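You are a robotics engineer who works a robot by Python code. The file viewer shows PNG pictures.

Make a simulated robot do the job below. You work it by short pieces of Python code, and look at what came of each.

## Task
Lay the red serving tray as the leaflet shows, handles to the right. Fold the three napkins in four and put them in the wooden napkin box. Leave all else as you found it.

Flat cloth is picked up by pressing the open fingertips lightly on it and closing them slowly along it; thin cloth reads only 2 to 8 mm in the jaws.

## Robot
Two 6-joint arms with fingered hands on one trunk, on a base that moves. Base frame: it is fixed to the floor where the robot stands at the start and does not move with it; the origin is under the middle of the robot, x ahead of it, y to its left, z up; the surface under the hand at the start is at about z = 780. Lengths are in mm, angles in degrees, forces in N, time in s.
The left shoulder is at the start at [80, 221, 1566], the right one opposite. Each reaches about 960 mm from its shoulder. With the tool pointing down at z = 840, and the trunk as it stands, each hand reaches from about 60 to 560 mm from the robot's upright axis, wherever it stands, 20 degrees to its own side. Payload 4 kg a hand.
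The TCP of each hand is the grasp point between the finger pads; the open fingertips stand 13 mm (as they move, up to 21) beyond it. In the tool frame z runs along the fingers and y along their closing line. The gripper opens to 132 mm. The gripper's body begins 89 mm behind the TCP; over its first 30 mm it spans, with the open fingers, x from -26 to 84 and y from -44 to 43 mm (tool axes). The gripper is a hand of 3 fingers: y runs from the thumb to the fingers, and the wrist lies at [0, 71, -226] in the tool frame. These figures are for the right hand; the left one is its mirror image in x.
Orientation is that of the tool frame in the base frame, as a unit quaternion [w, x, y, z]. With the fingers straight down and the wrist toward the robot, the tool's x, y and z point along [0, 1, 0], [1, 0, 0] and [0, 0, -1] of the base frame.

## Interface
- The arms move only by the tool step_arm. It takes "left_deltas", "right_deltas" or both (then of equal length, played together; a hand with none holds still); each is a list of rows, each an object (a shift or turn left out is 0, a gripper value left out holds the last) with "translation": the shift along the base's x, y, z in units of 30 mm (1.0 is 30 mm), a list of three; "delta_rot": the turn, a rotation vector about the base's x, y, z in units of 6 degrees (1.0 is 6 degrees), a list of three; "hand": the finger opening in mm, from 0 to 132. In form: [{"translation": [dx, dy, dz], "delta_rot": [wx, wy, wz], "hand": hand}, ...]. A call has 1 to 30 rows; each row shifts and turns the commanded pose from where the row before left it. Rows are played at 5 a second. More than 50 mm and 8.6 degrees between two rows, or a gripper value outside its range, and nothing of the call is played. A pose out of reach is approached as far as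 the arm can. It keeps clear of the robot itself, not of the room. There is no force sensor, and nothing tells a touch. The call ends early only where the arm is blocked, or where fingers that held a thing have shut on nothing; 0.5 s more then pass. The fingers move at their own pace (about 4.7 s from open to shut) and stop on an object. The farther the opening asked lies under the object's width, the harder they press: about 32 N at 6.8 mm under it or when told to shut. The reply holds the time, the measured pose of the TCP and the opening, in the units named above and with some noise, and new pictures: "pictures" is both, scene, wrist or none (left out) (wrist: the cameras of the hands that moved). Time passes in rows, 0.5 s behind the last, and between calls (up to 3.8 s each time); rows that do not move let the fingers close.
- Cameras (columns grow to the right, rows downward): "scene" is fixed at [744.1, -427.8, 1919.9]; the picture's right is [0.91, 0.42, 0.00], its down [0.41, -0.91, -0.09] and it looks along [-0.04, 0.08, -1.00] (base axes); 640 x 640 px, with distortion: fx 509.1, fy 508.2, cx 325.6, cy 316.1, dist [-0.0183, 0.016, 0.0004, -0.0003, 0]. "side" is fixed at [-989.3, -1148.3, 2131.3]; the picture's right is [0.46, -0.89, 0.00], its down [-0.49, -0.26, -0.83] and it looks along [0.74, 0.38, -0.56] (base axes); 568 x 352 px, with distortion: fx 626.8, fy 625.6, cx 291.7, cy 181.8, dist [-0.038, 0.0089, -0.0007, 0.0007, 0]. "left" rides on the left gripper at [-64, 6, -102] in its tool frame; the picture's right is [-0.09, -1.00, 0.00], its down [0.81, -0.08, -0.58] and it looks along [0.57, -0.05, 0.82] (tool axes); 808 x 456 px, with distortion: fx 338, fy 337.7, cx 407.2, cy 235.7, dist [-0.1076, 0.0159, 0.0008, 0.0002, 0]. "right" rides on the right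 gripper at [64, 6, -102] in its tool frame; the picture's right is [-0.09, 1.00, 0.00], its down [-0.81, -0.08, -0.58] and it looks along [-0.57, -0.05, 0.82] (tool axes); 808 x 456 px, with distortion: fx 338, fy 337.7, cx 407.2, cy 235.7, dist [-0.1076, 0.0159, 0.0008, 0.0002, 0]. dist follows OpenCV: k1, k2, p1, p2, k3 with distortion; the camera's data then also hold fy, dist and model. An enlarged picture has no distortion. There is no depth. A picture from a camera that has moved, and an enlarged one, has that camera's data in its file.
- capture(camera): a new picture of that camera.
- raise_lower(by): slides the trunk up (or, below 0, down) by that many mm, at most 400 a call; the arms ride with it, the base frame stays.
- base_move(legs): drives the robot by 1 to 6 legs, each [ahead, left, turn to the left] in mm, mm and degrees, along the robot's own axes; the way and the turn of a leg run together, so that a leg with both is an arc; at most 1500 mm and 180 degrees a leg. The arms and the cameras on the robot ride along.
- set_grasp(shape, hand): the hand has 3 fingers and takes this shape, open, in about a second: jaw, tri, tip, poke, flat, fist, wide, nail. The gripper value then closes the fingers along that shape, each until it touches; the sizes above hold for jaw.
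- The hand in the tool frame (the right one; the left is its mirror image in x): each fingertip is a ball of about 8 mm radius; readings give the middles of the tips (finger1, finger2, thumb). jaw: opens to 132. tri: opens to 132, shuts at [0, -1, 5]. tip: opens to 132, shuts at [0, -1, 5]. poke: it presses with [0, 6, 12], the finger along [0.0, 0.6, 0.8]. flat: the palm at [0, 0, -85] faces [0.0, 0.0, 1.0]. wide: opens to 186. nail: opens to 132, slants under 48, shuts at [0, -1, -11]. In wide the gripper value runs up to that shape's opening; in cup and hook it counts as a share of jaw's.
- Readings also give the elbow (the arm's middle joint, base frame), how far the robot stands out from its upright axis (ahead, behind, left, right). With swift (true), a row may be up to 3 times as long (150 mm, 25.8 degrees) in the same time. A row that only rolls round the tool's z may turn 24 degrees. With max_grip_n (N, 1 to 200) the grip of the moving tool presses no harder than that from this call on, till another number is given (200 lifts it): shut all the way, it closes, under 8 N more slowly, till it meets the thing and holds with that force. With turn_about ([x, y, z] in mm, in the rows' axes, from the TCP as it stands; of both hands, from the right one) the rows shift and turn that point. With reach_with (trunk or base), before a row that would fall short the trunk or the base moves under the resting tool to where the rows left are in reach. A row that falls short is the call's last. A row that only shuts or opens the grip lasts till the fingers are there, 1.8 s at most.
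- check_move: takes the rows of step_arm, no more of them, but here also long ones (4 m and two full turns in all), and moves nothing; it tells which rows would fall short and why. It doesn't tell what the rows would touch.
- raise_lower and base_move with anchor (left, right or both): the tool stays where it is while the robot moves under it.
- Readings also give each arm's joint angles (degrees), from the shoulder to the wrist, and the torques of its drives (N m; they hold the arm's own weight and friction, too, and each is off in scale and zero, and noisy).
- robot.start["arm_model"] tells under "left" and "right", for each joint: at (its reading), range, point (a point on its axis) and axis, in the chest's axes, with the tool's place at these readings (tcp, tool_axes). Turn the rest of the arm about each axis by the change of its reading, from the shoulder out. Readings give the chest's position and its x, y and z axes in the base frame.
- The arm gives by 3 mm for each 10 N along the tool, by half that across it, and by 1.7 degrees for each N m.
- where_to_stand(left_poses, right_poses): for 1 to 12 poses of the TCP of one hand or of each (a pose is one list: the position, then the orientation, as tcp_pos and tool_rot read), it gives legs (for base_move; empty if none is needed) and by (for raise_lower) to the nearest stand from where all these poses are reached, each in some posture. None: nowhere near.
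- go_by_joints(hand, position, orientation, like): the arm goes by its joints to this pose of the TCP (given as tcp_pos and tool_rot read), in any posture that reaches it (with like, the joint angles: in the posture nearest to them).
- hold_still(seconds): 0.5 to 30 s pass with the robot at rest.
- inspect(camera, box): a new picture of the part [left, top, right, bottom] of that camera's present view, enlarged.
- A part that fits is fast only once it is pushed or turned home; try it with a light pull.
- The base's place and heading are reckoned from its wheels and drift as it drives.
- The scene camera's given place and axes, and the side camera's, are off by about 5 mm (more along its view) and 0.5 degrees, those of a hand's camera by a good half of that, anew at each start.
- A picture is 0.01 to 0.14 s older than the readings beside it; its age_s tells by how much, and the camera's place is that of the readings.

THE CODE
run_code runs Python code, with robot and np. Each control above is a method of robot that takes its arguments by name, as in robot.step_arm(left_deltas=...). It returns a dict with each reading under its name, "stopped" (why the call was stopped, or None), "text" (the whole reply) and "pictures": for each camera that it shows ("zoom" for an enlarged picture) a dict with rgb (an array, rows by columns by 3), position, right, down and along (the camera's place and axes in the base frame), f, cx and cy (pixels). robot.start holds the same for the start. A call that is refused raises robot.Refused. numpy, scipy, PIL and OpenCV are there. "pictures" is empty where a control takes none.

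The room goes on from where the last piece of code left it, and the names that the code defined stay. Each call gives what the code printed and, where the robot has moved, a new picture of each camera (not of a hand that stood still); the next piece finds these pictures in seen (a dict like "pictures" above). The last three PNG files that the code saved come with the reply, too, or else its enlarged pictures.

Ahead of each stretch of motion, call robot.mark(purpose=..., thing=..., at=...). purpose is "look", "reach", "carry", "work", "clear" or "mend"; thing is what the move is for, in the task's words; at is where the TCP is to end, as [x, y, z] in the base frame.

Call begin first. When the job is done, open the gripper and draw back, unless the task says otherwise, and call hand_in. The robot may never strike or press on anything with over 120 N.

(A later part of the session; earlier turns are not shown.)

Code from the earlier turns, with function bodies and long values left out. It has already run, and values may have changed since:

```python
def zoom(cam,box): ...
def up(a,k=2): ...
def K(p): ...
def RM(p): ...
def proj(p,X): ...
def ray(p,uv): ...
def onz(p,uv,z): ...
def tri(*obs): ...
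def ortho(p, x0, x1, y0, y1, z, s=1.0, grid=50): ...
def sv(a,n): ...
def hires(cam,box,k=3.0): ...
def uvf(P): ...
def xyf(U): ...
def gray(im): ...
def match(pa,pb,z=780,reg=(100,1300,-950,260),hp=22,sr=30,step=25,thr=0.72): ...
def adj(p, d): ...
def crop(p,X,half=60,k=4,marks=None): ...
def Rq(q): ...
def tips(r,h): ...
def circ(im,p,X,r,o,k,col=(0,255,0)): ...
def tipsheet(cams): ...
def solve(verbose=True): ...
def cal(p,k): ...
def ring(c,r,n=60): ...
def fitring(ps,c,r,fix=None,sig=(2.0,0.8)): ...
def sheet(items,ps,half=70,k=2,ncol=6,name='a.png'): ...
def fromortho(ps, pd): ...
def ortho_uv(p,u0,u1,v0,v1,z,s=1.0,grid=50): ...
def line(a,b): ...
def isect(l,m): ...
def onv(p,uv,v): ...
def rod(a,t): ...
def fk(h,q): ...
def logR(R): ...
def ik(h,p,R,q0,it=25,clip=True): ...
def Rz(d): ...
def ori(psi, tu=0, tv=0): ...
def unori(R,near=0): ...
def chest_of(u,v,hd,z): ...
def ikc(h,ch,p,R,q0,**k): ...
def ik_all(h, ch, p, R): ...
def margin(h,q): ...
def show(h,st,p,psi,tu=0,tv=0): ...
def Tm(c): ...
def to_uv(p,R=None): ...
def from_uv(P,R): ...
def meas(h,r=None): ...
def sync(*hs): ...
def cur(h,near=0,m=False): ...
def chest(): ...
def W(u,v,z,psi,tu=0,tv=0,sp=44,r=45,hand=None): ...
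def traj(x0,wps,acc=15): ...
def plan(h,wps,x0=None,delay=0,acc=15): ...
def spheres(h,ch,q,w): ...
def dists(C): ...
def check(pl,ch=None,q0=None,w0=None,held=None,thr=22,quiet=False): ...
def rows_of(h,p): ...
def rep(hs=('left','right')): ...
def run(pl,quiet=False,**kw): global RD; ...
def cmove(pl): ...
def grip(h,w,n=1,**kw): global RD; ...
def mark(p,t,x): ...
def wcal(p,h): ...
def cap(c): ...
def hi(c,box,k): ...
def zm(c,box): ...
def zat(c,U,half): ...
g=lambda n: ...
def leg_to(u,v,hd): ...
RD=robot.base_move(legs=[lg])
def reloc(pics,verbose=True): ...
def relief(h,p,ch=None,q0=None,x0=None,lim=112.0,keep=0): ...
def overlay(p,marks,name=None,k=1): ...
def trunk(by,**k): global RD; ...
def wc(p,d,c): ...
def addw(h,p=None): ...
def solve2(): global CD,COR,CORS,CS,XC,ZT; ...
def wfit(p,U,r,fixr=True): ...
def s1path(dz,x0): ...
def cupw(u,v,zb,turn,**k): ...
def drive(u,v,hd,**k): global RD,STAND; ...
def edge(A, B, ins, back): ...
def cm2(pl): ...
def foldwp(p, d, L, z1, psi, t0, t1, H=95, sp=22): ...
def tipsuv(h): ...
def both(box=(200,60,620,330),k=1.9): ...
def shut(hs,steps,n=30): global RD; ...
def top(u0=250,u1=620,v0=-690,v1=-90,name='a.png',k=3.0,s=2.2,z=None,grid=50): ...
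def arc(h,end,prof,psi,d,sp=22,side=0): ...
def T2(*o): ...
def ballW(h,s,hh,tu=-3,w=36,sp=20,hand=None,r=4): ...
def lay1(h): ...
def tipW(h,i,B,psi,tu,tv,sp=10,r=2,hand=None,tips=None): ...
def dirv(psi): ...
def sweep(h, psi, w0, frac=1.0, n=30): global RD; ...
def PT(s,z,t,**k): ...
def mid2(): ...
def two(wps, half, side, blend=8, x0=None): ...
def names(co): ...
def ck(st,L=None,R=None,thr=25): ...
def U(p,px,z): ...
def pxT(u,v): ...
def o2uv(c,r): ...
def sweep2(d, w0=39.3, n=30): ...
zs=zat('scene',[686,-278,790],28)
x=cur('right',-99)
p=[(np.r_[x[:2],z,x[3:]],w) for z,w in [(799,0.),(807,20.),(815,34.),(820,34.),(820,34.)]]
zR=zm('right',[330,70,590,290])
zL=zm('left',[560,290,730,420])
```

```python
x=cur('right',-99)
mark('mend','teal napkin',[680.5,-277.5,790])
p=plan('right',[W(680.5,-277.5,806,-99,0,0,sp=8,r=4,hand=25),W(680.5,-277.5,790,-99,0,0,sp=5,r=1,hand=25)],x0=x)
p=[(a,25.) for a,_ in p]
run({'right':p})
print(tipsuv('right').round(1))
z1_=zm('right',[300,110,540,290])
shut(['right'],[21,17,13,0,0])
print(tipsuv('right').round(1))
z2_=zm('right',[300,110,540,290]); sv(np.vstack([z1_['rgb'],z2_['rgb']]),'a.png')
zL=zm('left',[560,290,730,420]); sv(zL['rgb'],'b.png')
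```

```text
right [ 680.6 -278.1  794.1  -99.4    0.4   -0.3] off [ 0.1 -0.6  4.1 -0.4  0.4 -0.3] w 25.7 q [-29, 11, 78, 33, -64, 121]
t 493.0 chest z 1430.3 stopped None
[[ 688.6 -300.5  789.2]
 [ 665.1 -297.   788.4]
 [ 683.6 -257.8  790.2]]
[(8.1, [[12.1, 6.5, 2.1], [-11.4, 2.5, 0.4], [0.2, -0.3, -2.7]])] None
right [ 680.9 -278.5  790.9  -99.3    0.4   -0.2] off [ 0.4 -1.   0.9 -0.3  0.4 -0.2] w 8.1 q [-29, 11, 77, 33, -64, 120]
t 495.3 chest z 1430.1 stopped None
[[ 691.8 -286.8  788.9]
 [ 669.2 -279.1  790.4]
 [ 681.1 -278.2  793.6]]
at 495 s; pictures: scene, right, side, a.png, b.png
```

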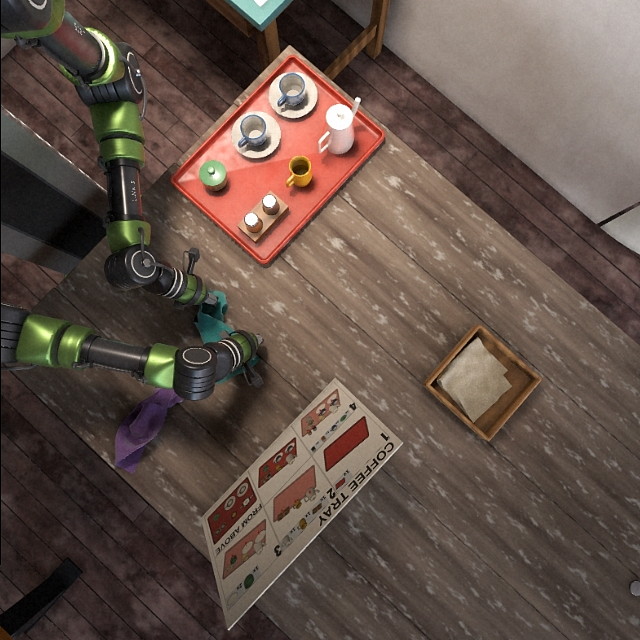

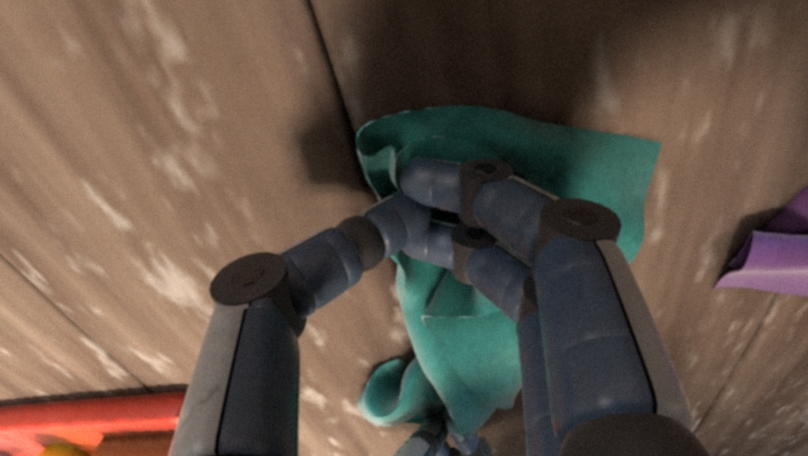

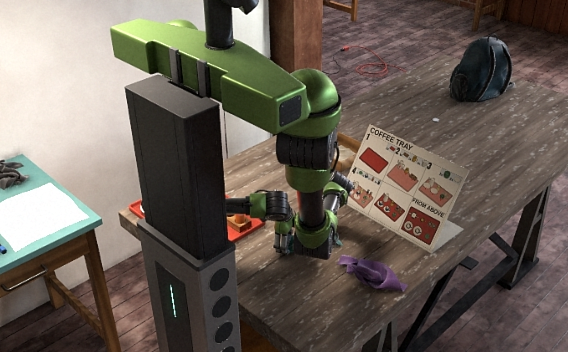

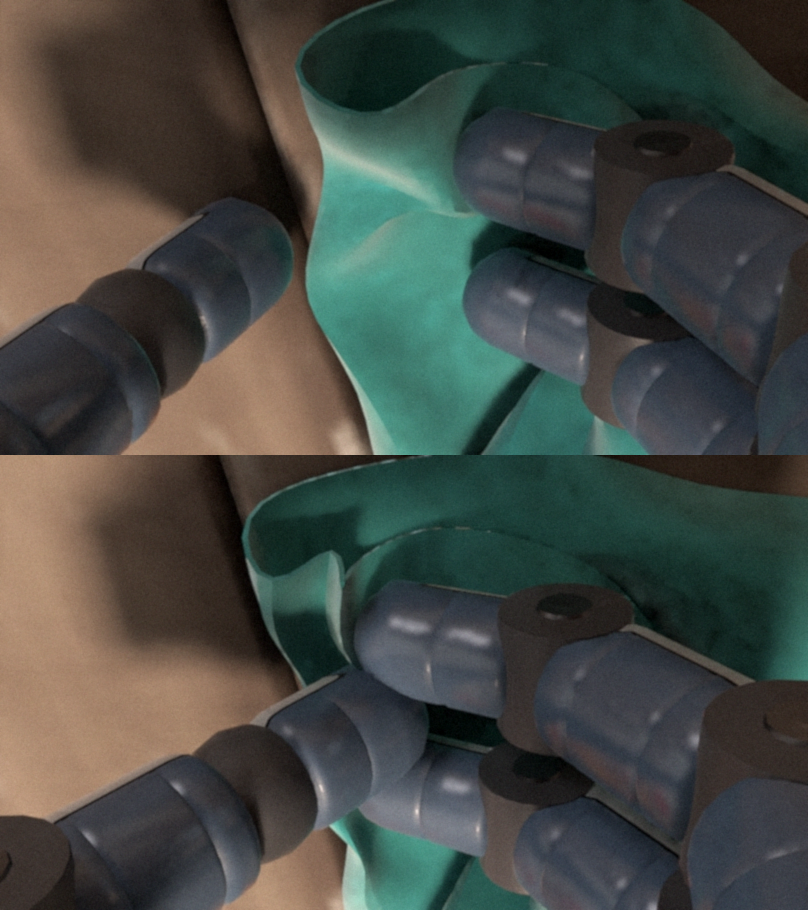

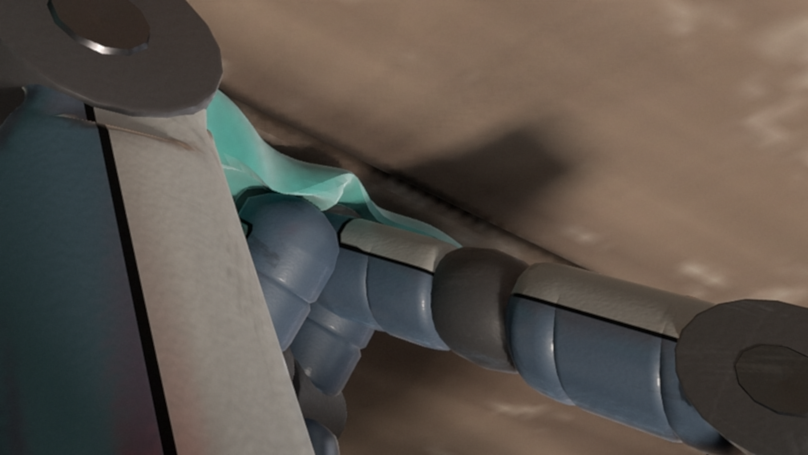

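```python
L0=cur('left',-156); R0_=cur('right',-99)
mark('work','teal napkin',[682,-295,845])
pL_=plan('left',[W(L0[0],L0[1],812,-156,0,0,sp=6,r=4),W(517,-258,845,-150,-2,-3,sp=9,r=2)],x0=L0)
pR_=plan('right',[W(R0_[0],R0_[1],812,-99,0,0,sp=6,r=4),W(682,-295,845,-104,-2,-3,sp=9,r=2)],x0=R0_)
run({'left':pL_,'right':pR_})
both(box=(230,60,630,330),k=1.9)
print(RD['left_fingertips'],RD['right_fingertips'])
```

```text
left [ 516.7 -257.5  844.4 -149.9   -2.    -2.9] off [-0.3  0.5 -0.6  0.1 -0.   0.1] w 7.8 q [-40, -21, 119, -34, -83, -110]
right [ 681.8 -296.1  844.9 -104.    -1.9   -3.1] off [-0.2 -1.1 -0.1  0.   0.1 -0.1] w 4.0 q [-28, 10, 87, 28, -73, 131]
t 497.5 chest z 1430.1 stopped None
[[-12.5, 6.6, 2.4], [12.1, 5.9, 3.0], [0.0, -4.0, 0.4]] [[11.9, 5.6, 3.4], [-12.5, 2.2, 1.9], [0.1, -1.3, -1.4]]
at 498 s; pictures: scene, right, left, side, a.png
```

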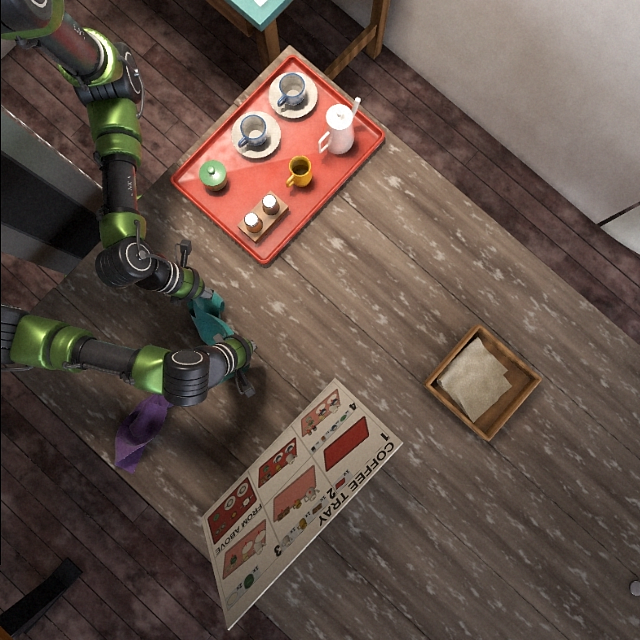

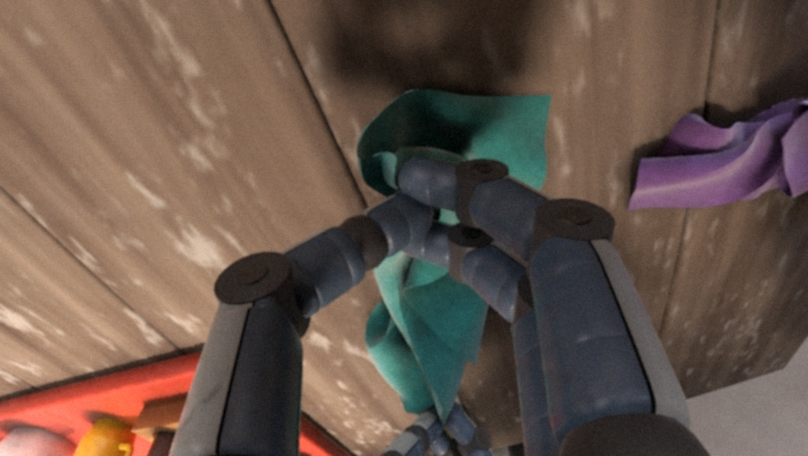

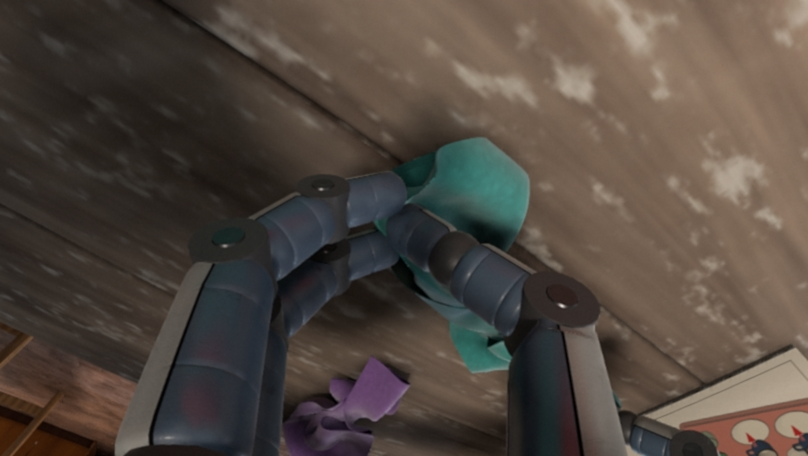

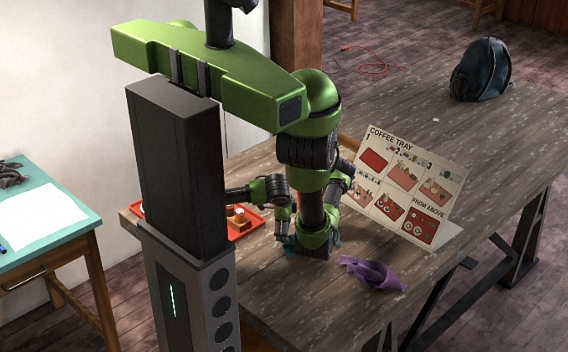

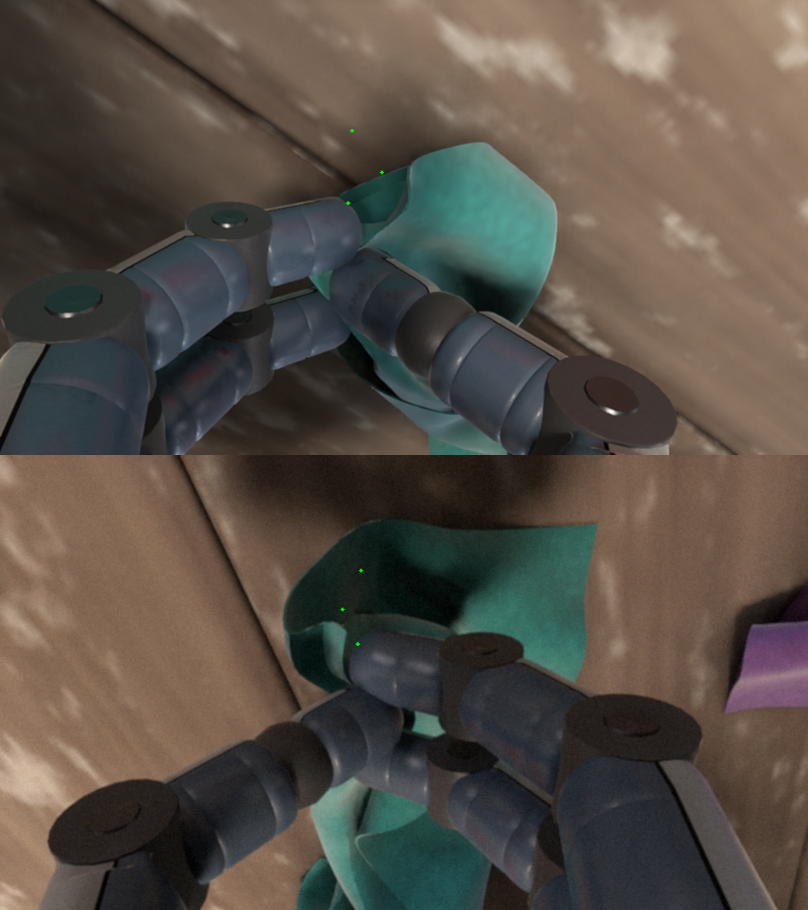

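```python
def pair(c,al,half,t,off=-90,spl=0):
    # c=(u,v,z) centre; line heading al; left near, right far; lean t toward -n; spl = splay of the tips toward each other
    e=dirv(al); n=dirv(al+90)
    return np.r_[c[:2]-e*half,c[2],al+off,-n*t+e*spl],np.r_[c[:2]+e*half,c[2],al+off,-n*t-e*spl]
L0=cur('left',-150); R0_=cur('right',-104)
l1,r1=pair(np.array([596,-305,900.]),-26,89,12)
l2,r2=pair(np.array([592,-328,950.]),-35,95,18)
l1[3]=-135; r1[3]=-115
pL_=plan('left',[W(*l1,sp=12,r=15),W(*l2,sp=10,r=2)],x0=L0); pR_=plan('right',[W(*r1,sp=14,r=15),W(*r2,sp=12,r=2)],x0=R0_)
pl={'left':pL_,'right':pR_}; print(len(pL_),len(pR_)); check(pl); cm2(pl)
```

```text
16 12
left rows 16 ik err 1.4 margin 0 @15 [-32, -11, 130, -24, -115, -105] max step 2 end [-32, -11, 130, -24, -115, -105]
right rows 12 ik err 0.0 margin 19 @11 [-25, 12, 104, 11, -96, 153] max step 3 end [-25, 12, 104, 11, -96, 153]
  near: {} arms (45, 'wrist', 'fore', 0)
every row is in reach
left fingertips at the last pose, as now bent (base frame): [[404.0, -404.0, 949.0], [416.0, -426.0, 948.0], [415.0, -411.0, 950.0]]
right fingertips at the last pose, as now bent (base frame): [[535.0, -576.0, 948.0], [523.0, -555.0, 948.0], [533.0, -562.0, 950.0]]
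at 501 s; pictures: scene, side
```

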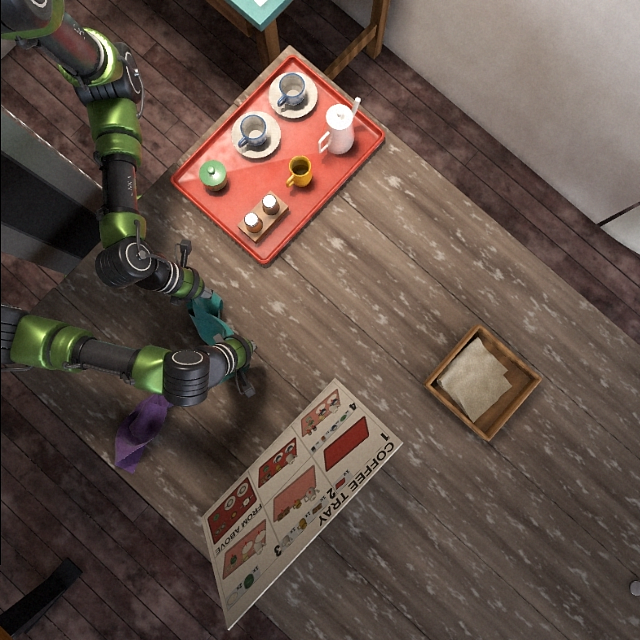

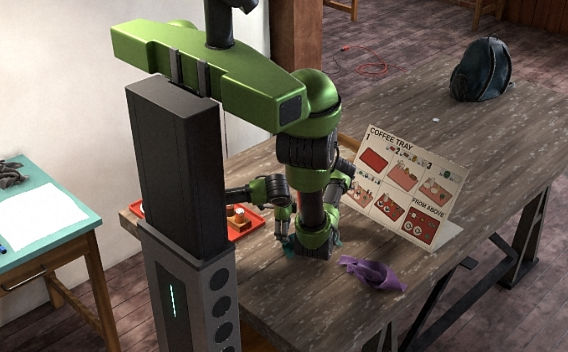

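```python
l1,r1=pair(np.array([596,-305,900.]),-26,89,7)
l2,r2=pair(np.array([592,-328,948.]),-35,95,10)
l1[3]=-135; r1[3]=-115
pL_=plan('left',[W(*l1,sp=12,r=15),W(*l2,sp=10,r=2)],x0=L0); pR_=plan('right',[W(*r1,sp=11,r=15),W(*r2,sp=9.5,r=2)],x0=R0_)
pl={'left':pL_,'right':pR_}; print(len(pL_),len(pR_)); check(pl)
mark('work','teal napkin',r2[:3])
run(pl)
both(box=(180,20,680,356),k=1.6)
sv(zat('side',[592,-328,880],60)['rgb'],'b.png')
sv(zat('scene',[592,-328,880],70)['rgb'],'c.png')
```

```text
14 15
left rows 14 ik err 3.1 margin 0 @13 [-38, -11, 129, -34, -115, -102] max step 3 end [-38, -11, 129, -34, -115, -102]
right rows 15 ik err 0.0 margin 20 @14 [-23, 7, 109, 16, -90, 152] max step 2 end [-23, 7, 109, 16, -90, 152]
  near: {} arms (44, 'wrist', 'fore', 3)
left [ 514.1 -272.7  946.6 -125.1   -5.6   -8.5] off [-0.1  0.8 -1.4 -0.1  0.2 -0.3] w 4.7 q [-38, -12, 130, -33, -115, -102]
right [ 670.  -383.5  947.8 -125.3   -5.8   -8.3] off [ 0.1 -1.1 -0.2 -0.3 -0.1 -0.1] w 3.7 q [-23, 7, 110, 15, -91, 152]
t 505.1 chest z 1430.1 stopped None
at 506 s; pictures: scene, right, left, side, a.png, b.png, c.png
```

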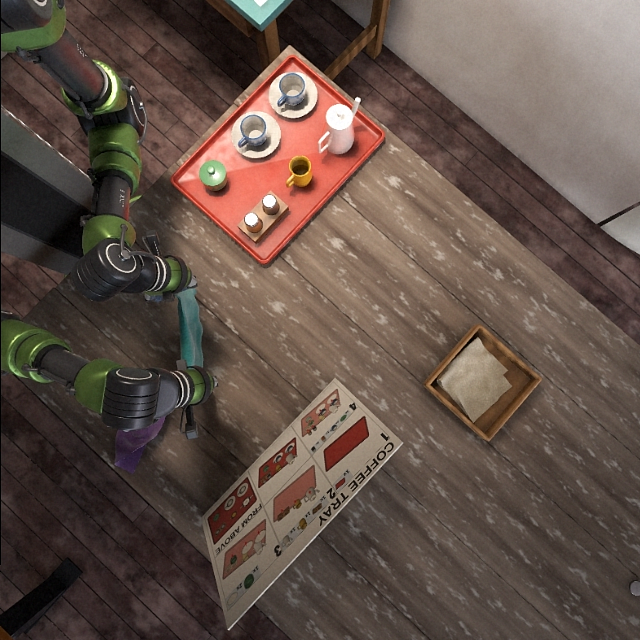

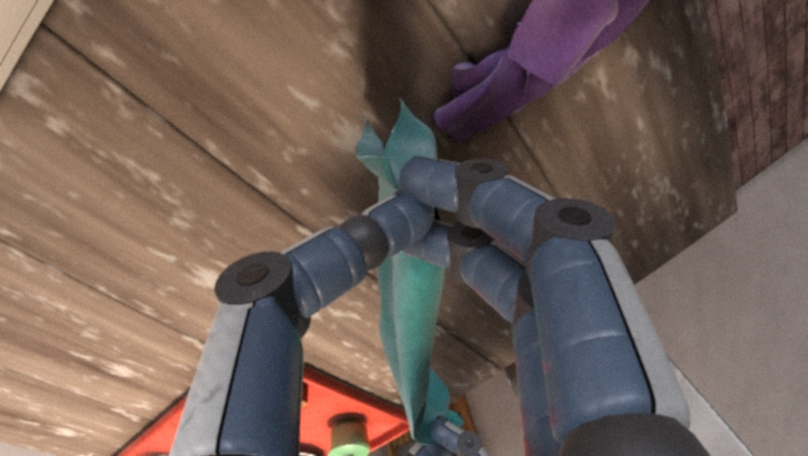

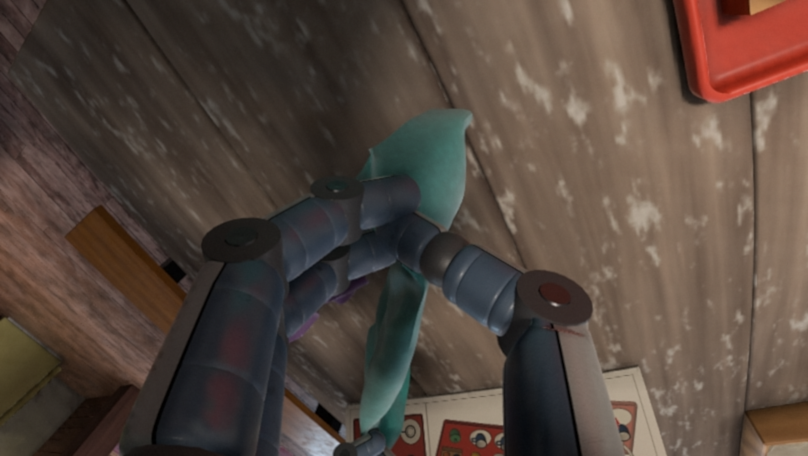

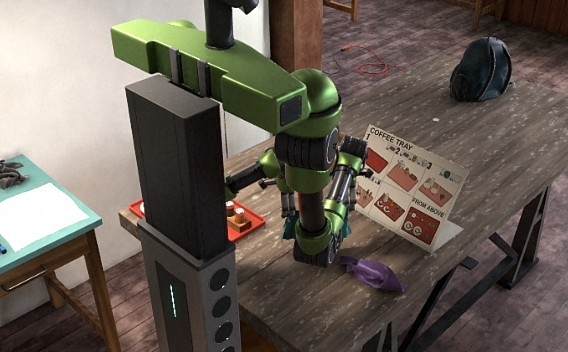

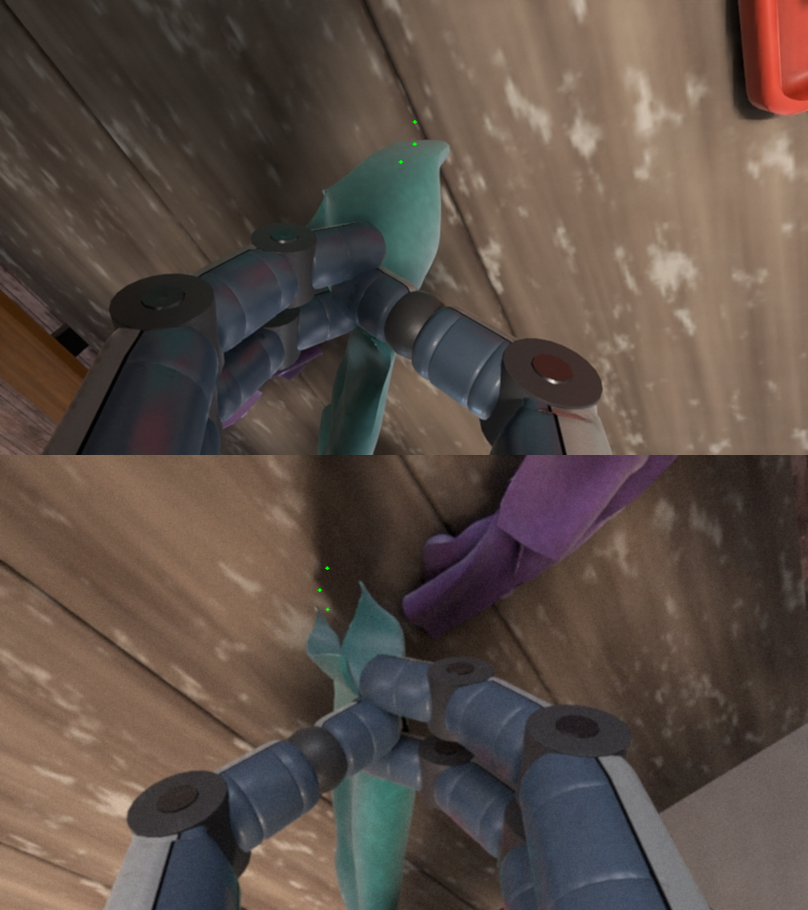

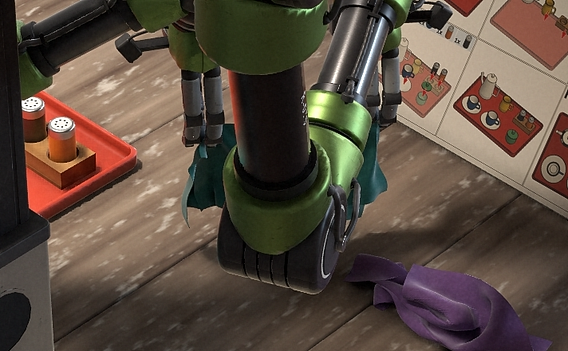

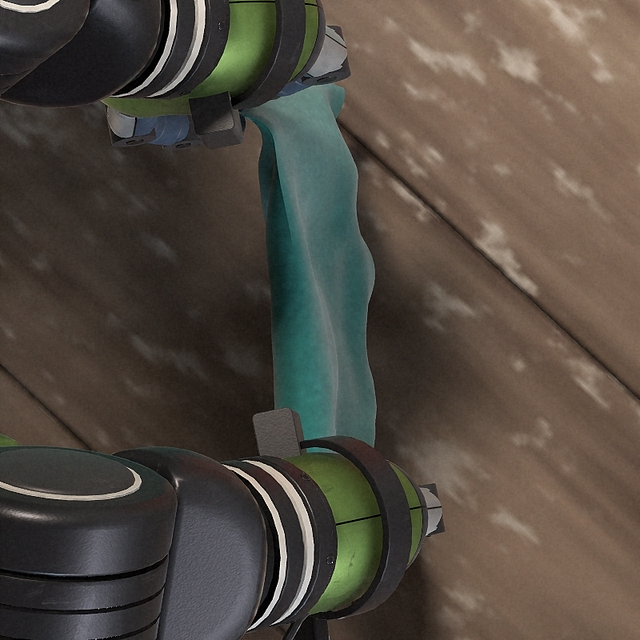

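```python
zL=zm('left',[320,90,520,290]); zR=zm('right',[320,80,500,260]); zs=zat('side',[530,-290,880],30)
sv(zL['rgb'],'a.png'); sv(zR['rgb'],'b.png'); sv(zs['rgb'],'c.png')
print(RD['left_fingertips'],RD['right_fingertips'])
```

```text
[[-12.7, 1.5, 0.9], [12.2, 6.2, 3.5], [0.1, 0.1, -2.4]] [[11.9, 5.6, 3.4], [-12.5, 2.2, 1.9], [-0.1, -0.3, -1.2]]
at 510 s; pictures: a.png, b.png, c.png
```

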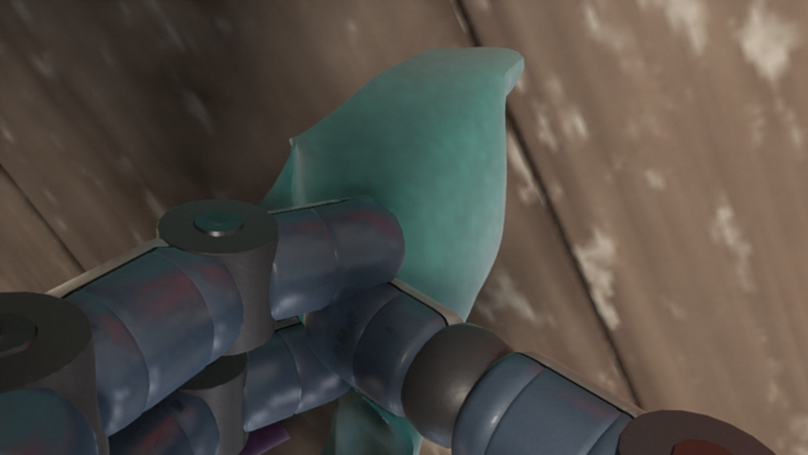

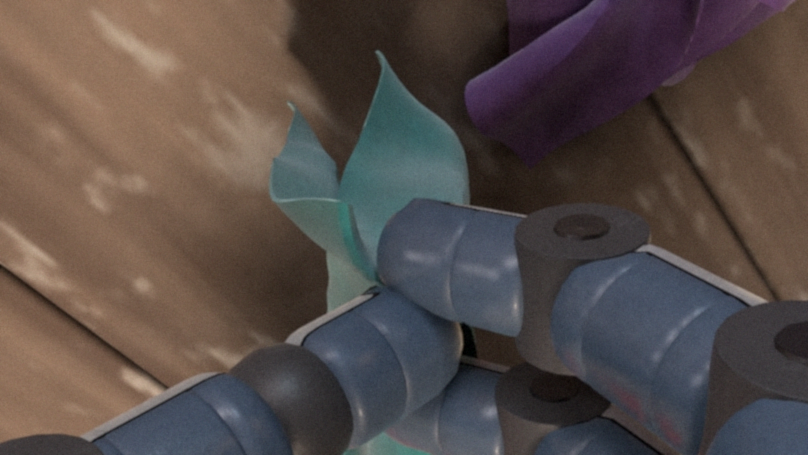

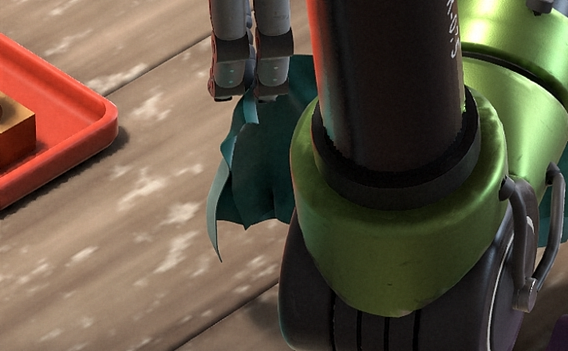

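```python
zs=zat('side',[520,-280,880],20); 
im=zs['rgb'].astype(float); sv(np.clip(255*(im/255)**0.7,0,255).astype(np.uint8),'a.png')
zs2=zat('side',[670,-380,870],20); im=zs2['rgb'].astype(float); sv(np.clip(255*(im/255)**0.7,0,255).astype(np.uint8),'b.png')
zR2=zm('right',[360,340,500,456]); sv(zR2['rgb'],'c.png')
```

```text
at 511 s; pictures: a.png, b.png, c.png
```

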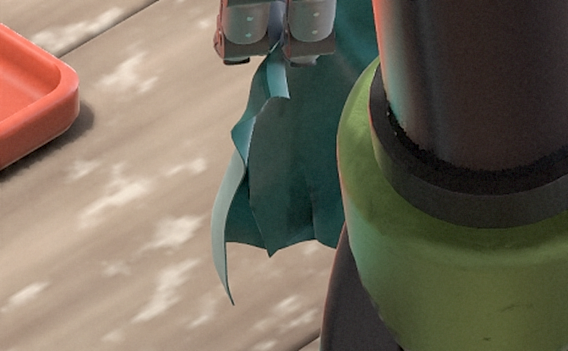

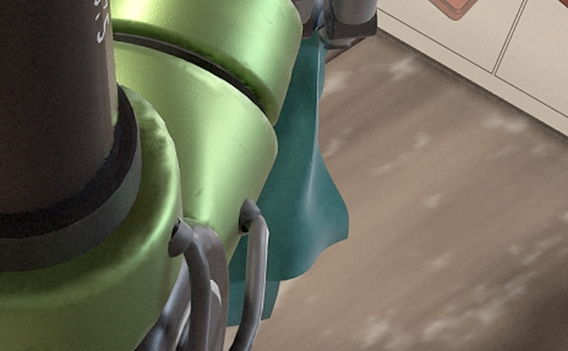

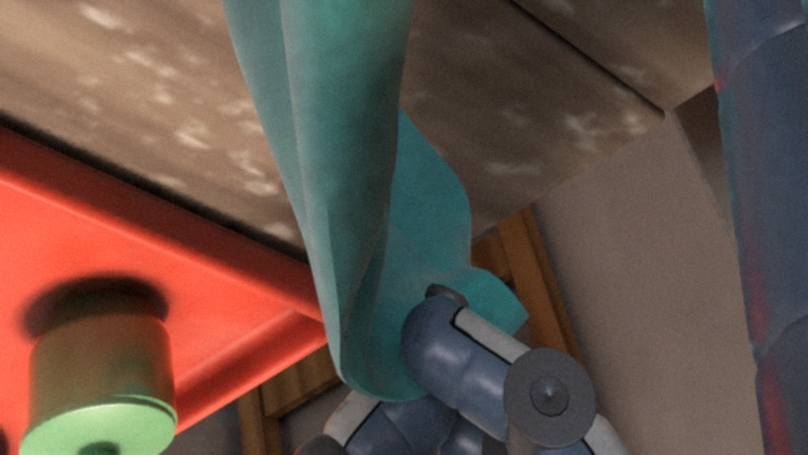

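```python
for a in [(522,60),(292,143),(480,47),(430,50),(265,203)]:
    for b in [(233,305),(271,257),(232,135),(288,97),(226,240),(213,220)]:
        X,e=T2((zL,a),(zs,b))
        if max(e)<3: print('L',a,b,X,e)
for a in [(378,52),(290,103),(272,190),(465,160)]:
    for b in [(349,238),(272,316),(226,326),(348,212),(300,275)]:
        X,e=T2((zR,a),(zs2,b))
        if max(e)<4: print('R',a,b,X,e)
# where side-camera rays meet the hanging plane
n3=np.r_[dirv(55),0]; 
def onplane(p,px,P0,n3):
    o=uvf(np.array(p['position'])); q=uvf(onz(p,np.array(px,float),800)); d=q-o; t=((P0-o)@n3)/(d@n3); return (o+t*d).round(1)
for b in [(233,305),(271,257),(226,240),(335,245),(288,97)]: print(b,onplane(zs,b,np.array([514,-273,900.]),n3))
for b in [(349,238),(272,316),(226,326),(250,282)]: print(b,onplane(zs2,b,np.array([514,-273,900.]),n3))
```

```text
L (522, 60) (233, 305) [ 520.1 -250.6  805.1] [1.0, 1.0]
L (522, 60) (226, 240) [ 515.2 -248.4  837. ] [1.6, 1.6]
L (522, 60) (213, 220) [ 511.9 -246.6  847.8] [0.5, 0.5]
L (292, 143) (232, 135) [ 489.6 -280.8  919.2] [0.7, 0.7]
L (480, 47) (233, 305) [ 509.7 -259.4  815.9] [0.2, 0.2]
L (480, 47) (226, 240) [ 506.2 -256.2  846.2] [2.6, 2.6]
L (480, 47) (213, 220) [ 503.3 -253.9  856.5] [1.5, 1.5]
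L (430, 50) (233, 305) [ 500.9 -269.8  827.6] [0.9, 0.9]
L (430, 50) (226, 240) [ 498.6 -265.3  856.1] [1.6, 1.6]
L (430, 50) (213, 220) [ 496.1 -262.6  865.8] [0.5, 0.5]
R (378, 52) (349, 238) [ 675.5 -407.   856.4] [0.7, 0.7]
R (378, 52) (348, 212) [ 677.4 -406.   866.6] [0.7, 0.7]
R (290, 103) (272, 316) [ 669.5 -377.9  806.1] [0.6, 0.6]
R (290, 103) (300, 275) [ 675.4 -382.7  826.3] [2.9, 2.9]
R (465, 160) (272, 316) [ 635.3 -405.4  841.6] [0.2, 0.2]
R (465, 160) (300, 275) [ 643.8 -407.8  858.4] [2.5, 2.5]
(233, 305) [ 503.7 -265.8  823.2]
(271, 257) [ 515.4 -274.   843.9]
(226, 240) [ 501.7 -264.4  854.5]
(335, 245) [ 535.1 -287.8  846. ]
(288, 97) [ 520.6 -277.7  917.2]
(349, 238) [ 690.4 -396.5  841.9]
(272, 316) [ 667.3 -380.4  808.5]
(226, 326) [ 652.7 -370.1  806.4]
(250, 282) [ 659.6 -375.   826.4]
at 511 s; pictures: none, as the robot has not moved
```

```python
L0=cur('left',-125); R0_=cur('right',-125); n_=dirv(55); c0=np.array([592,-328.])
def layw(spec,al,half,c0,off=-90):
    n_=dirv(al+90); wl=[];wr=[]
    for (s,z,t,sp,r) in spec:
        l,r_=pair(np.r_[c0+n_*s,z],al,half,t,off); wl.append(W(*l,sp=sp,r=r)); wr.append(W(*r_,sp=sp,r=r))
    return wl,wr
spec=[(-4,928,13,8,8),(38,898,18,11,15),(98,848,22,11,15),(140,815,24,9,8),(152,806,24,6,1)]
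wl,wr=layw(spec,-35,94,c0)
pl={'left':plan('left',wl,x0=L0),'right':plan('right',wr,x0=R0_)}
print(len(pl['left']),len(pl['right'])); check(pl,thr=50); cm2(pl)
```

```text
24 24
left rows 24 ik err 0.0 margin 0 @0 [-38, -12, 129, -32, -115, -102] max step 3 end [-1, -6, 100, -13, -85, -124]
right rows 24 ik err 0.0 margin 14 @23 [-34, 42, 30, 7, -58, 156] max step 5 end [-34, 42, 30, 7, -58, 156]
  near: {'l:table': (8, 'tip', 23), 'l:rimF': (29, 'fing', 22), 'l:rimR': (30, 'fing', 22), 'r:table': (8, 'tip', 23)} arms (44, 'wrist', 'wrist', 21)
every row is in reach
left fingertips at the last pose, as now bent (base frame): [[524.0, -310.0, 805.0], [534.0, -332.0, 806.0], [533.0, -317.0, 807.0]]
right fingertips at the last pose, as now bent (base frame): [[653.0, -480.0, 805.0], [641.0, -459.0, 805.0], [650.0, -467.0, 807.0]]
at 511 s; pictures: scene, side
```

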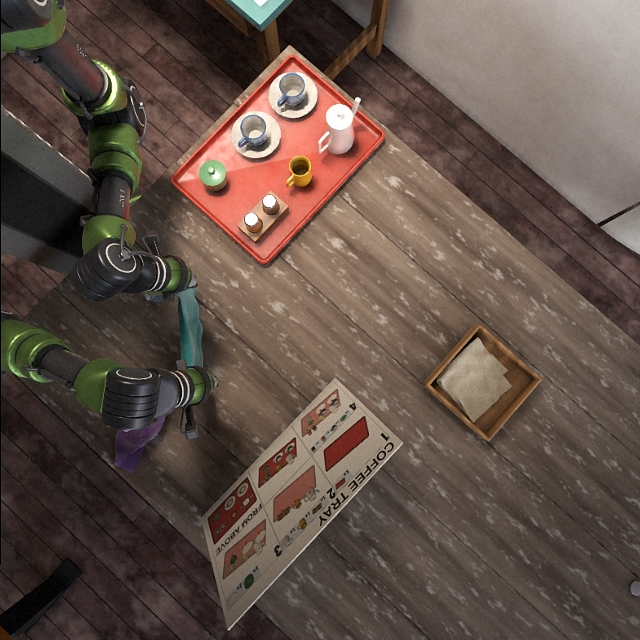

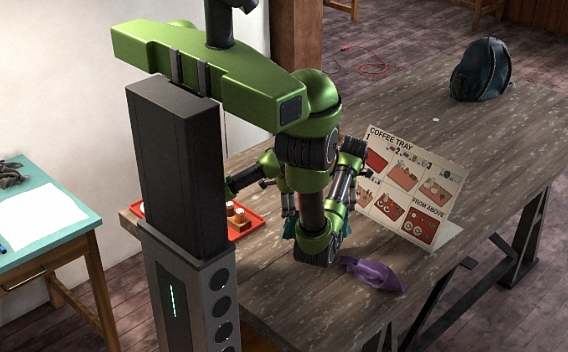

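```python
c0=np.array([592,-328.])+dirv(-35)*7
spec=[(-3,928,13,8,8),(38,898,18,11,15),(98,848,22,11,15),(138,815,24,9,8),(149,806,24,6,1)]
wl,wr=layw(spec,-35,94,c0)
pl={'left':plan('left',wl,x0=L0),'right':plan('right',wr,x0=R0_)}
check(pl,thr=40)
mark('work','teal napkin',wr[-1]['x'][:3])
run(pl)
both(box=(230,20,730,356),k=1.6)
p=top(450,820,-470,-90,'b.png',k=3.5,s=2.2)
```

```text
left rows 23 ik err 0.0 margin 0 @0 [-38, -11, 129, -32, -115, -102] max step 3 end [-2, -5, 99, -13, -85, -123]
right rows 23 ik err 0.0 margin 14 @22 [-33, 42, 30, 7, -58, 155] max step 5 end [-33, 42, 30, 7, -58, 155]
  near: {'l:table': (8, 'tip', 22), 'l:rimF': (35, 'fing', 22), 'l:rimR': (36, 'fing', 22), 'r:table': (8, 'tip', 22)} arms (44, 'wrist', 'wrist', 20)
left [ 605.5 -154.9  804.8 -125.1  -13.8  -19.7] off [-0.7  1.1 -1.2 -0.1  0.  -0.1] w 4.7 q [-2, -6, 100, -13, -85, -124]
right [ 760.3 -265.4  804.7 -125.1  -13.8  -19.9] off [ 0.1 -1.6 -1.3 -0.1 -0.  -0.2] w 3.7 q [-33, 41, 33, 6, -59, 156]
t 516.4 chest z 1430.1 stopped None
at 516 s; pictures: scene, right, left, side, a.png, b.png
```

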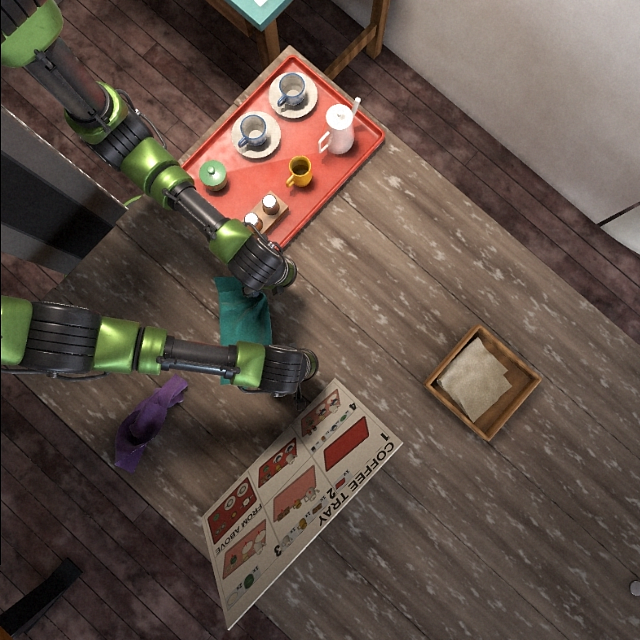

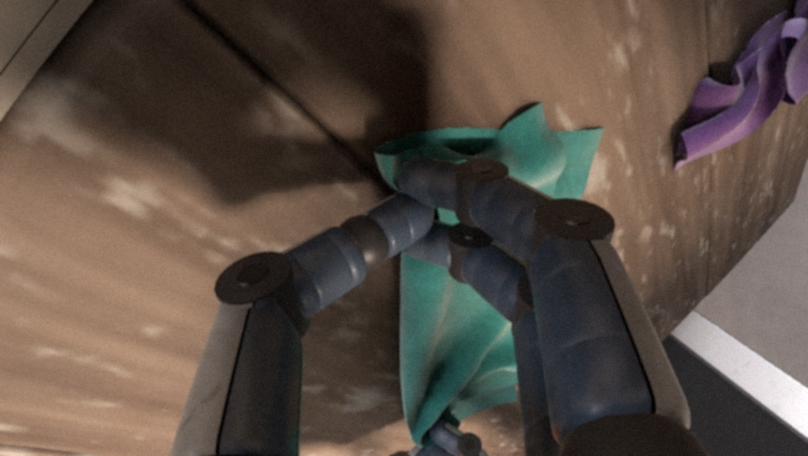

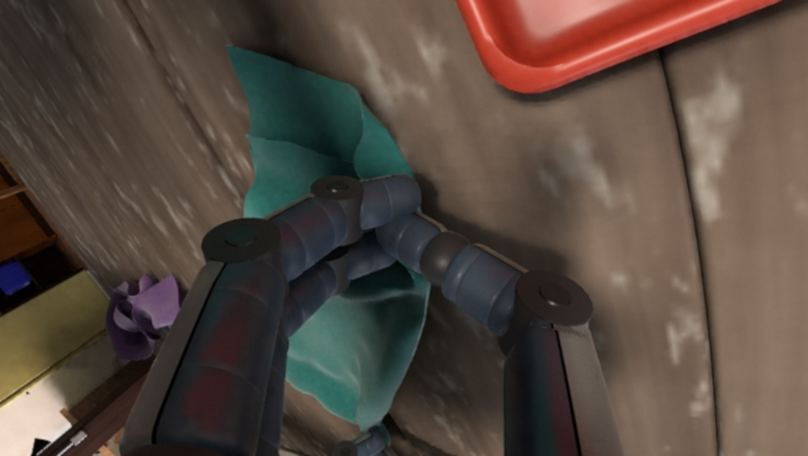

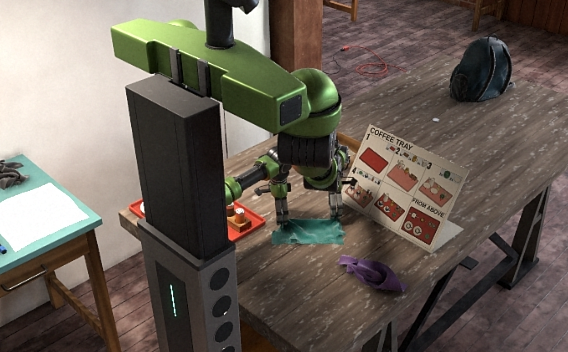

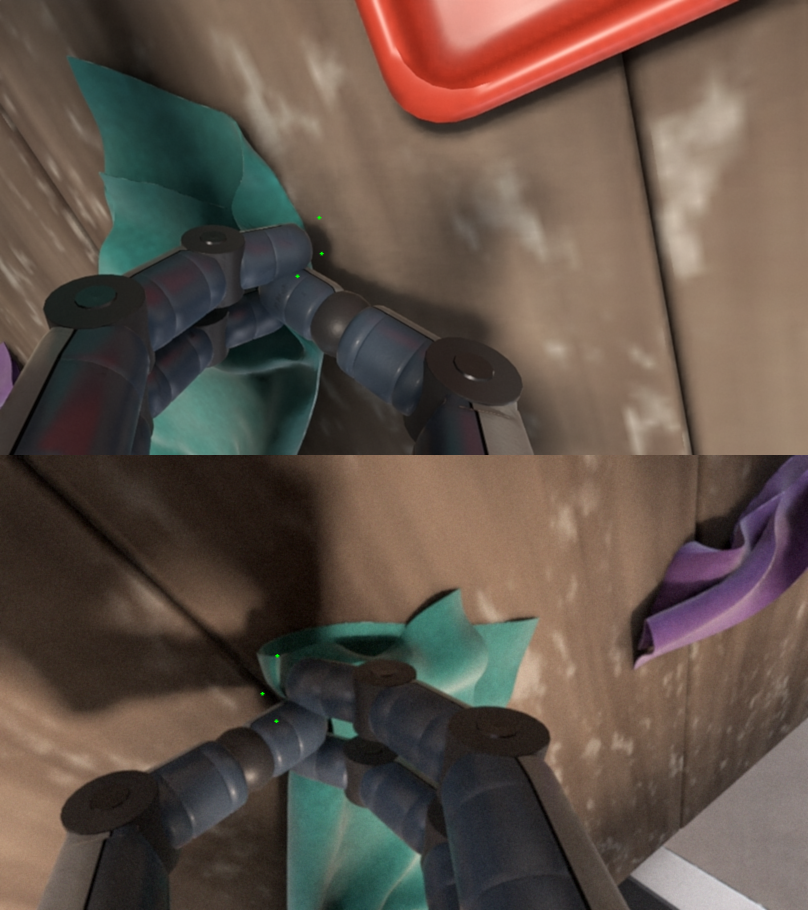

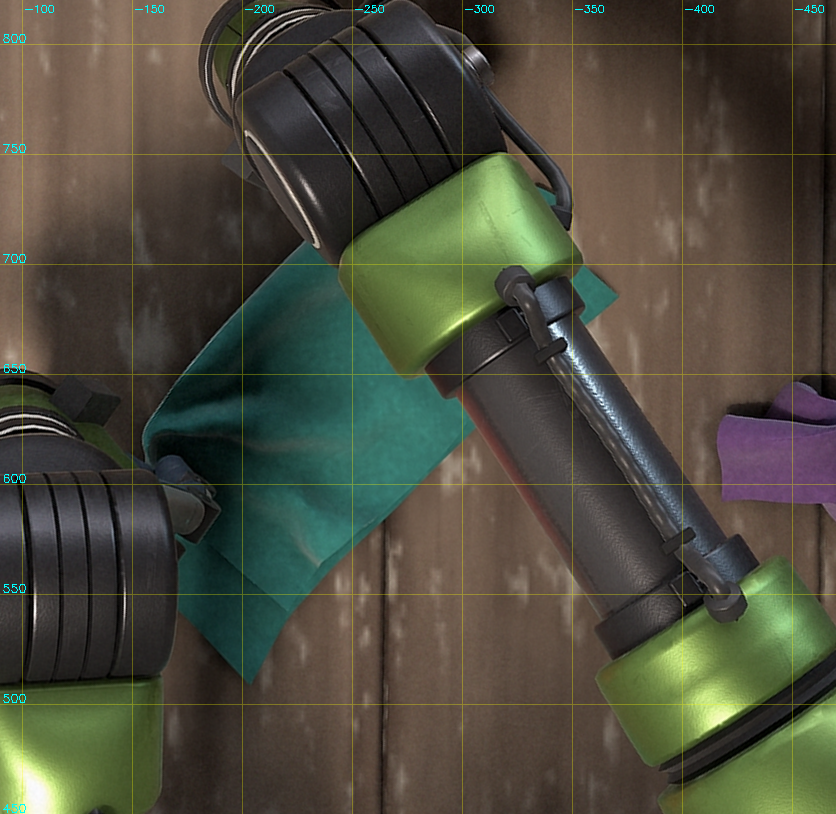

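```python
L0=cur('left',-125); R0_=cur('right',-125); n_=dirv(55)
def rel(x,seq): return [(np.r_[x[:2]+n_*s,x[2]+dz,x[3:]],w) for s,dz,w in seq]
seq=[(0,0,14.),(2,1,24.),(4,4,26.),(6,14,26.),(6,28,26.),(4,42,26.),(2,50,26.)]
pl={'left':rel(L0,seq),'right':rel(R0_,seq)}
check(pl,thr=30)
mark('clear','teal napkin',pl['right'][-1][0][:3])
run(pl)
both(box=(180,20,680,356),k=1.6)
pT2=top(450,820,-470,-90,'b.png',k=3.5,s=2.2)
zs=zat('side',[640,-260,785],45); sv(zs['rgb'],'c.png')
```

```text
left rows 7 ik err 0.0 margin 21 @6 [-2, -5, 108, -13, -94, -125] max step 2 end [-2, -5, 108, -13, -94, -125]
right rows 7 ik err 0.0 margin 15 @1 [-33, 42, 31, 7, -58, 155] max step 5 end [-33, 38, 48, 6, -71, 157]
  near: {'l:table': (7, 'tip', 1), 'r:table': (7, 'tip', 1)} arms (44, 'wrist', 'wrist', 6)
left [ 607.3 -153.3  854.9 -125.2  -13.6  -19.6] off [-0.   1.1 -1.1 -0.2  0.1  0. ] w 26.4 q [-1, -6, 108, -13, -93, -126]
right [ 761.  -264.   855.1 -125.2  -13.7  -19.9] off [-0.3 -1.7 -0.9 -0.2  0.1 -0.2] w 26.0 q [-33, 37, 49, 6, -71, 157]
t 518.9 chest z 1430.1 stopped None
at 519 s; pictures: scene, right, left, side, a.png, b.png, c.png
```

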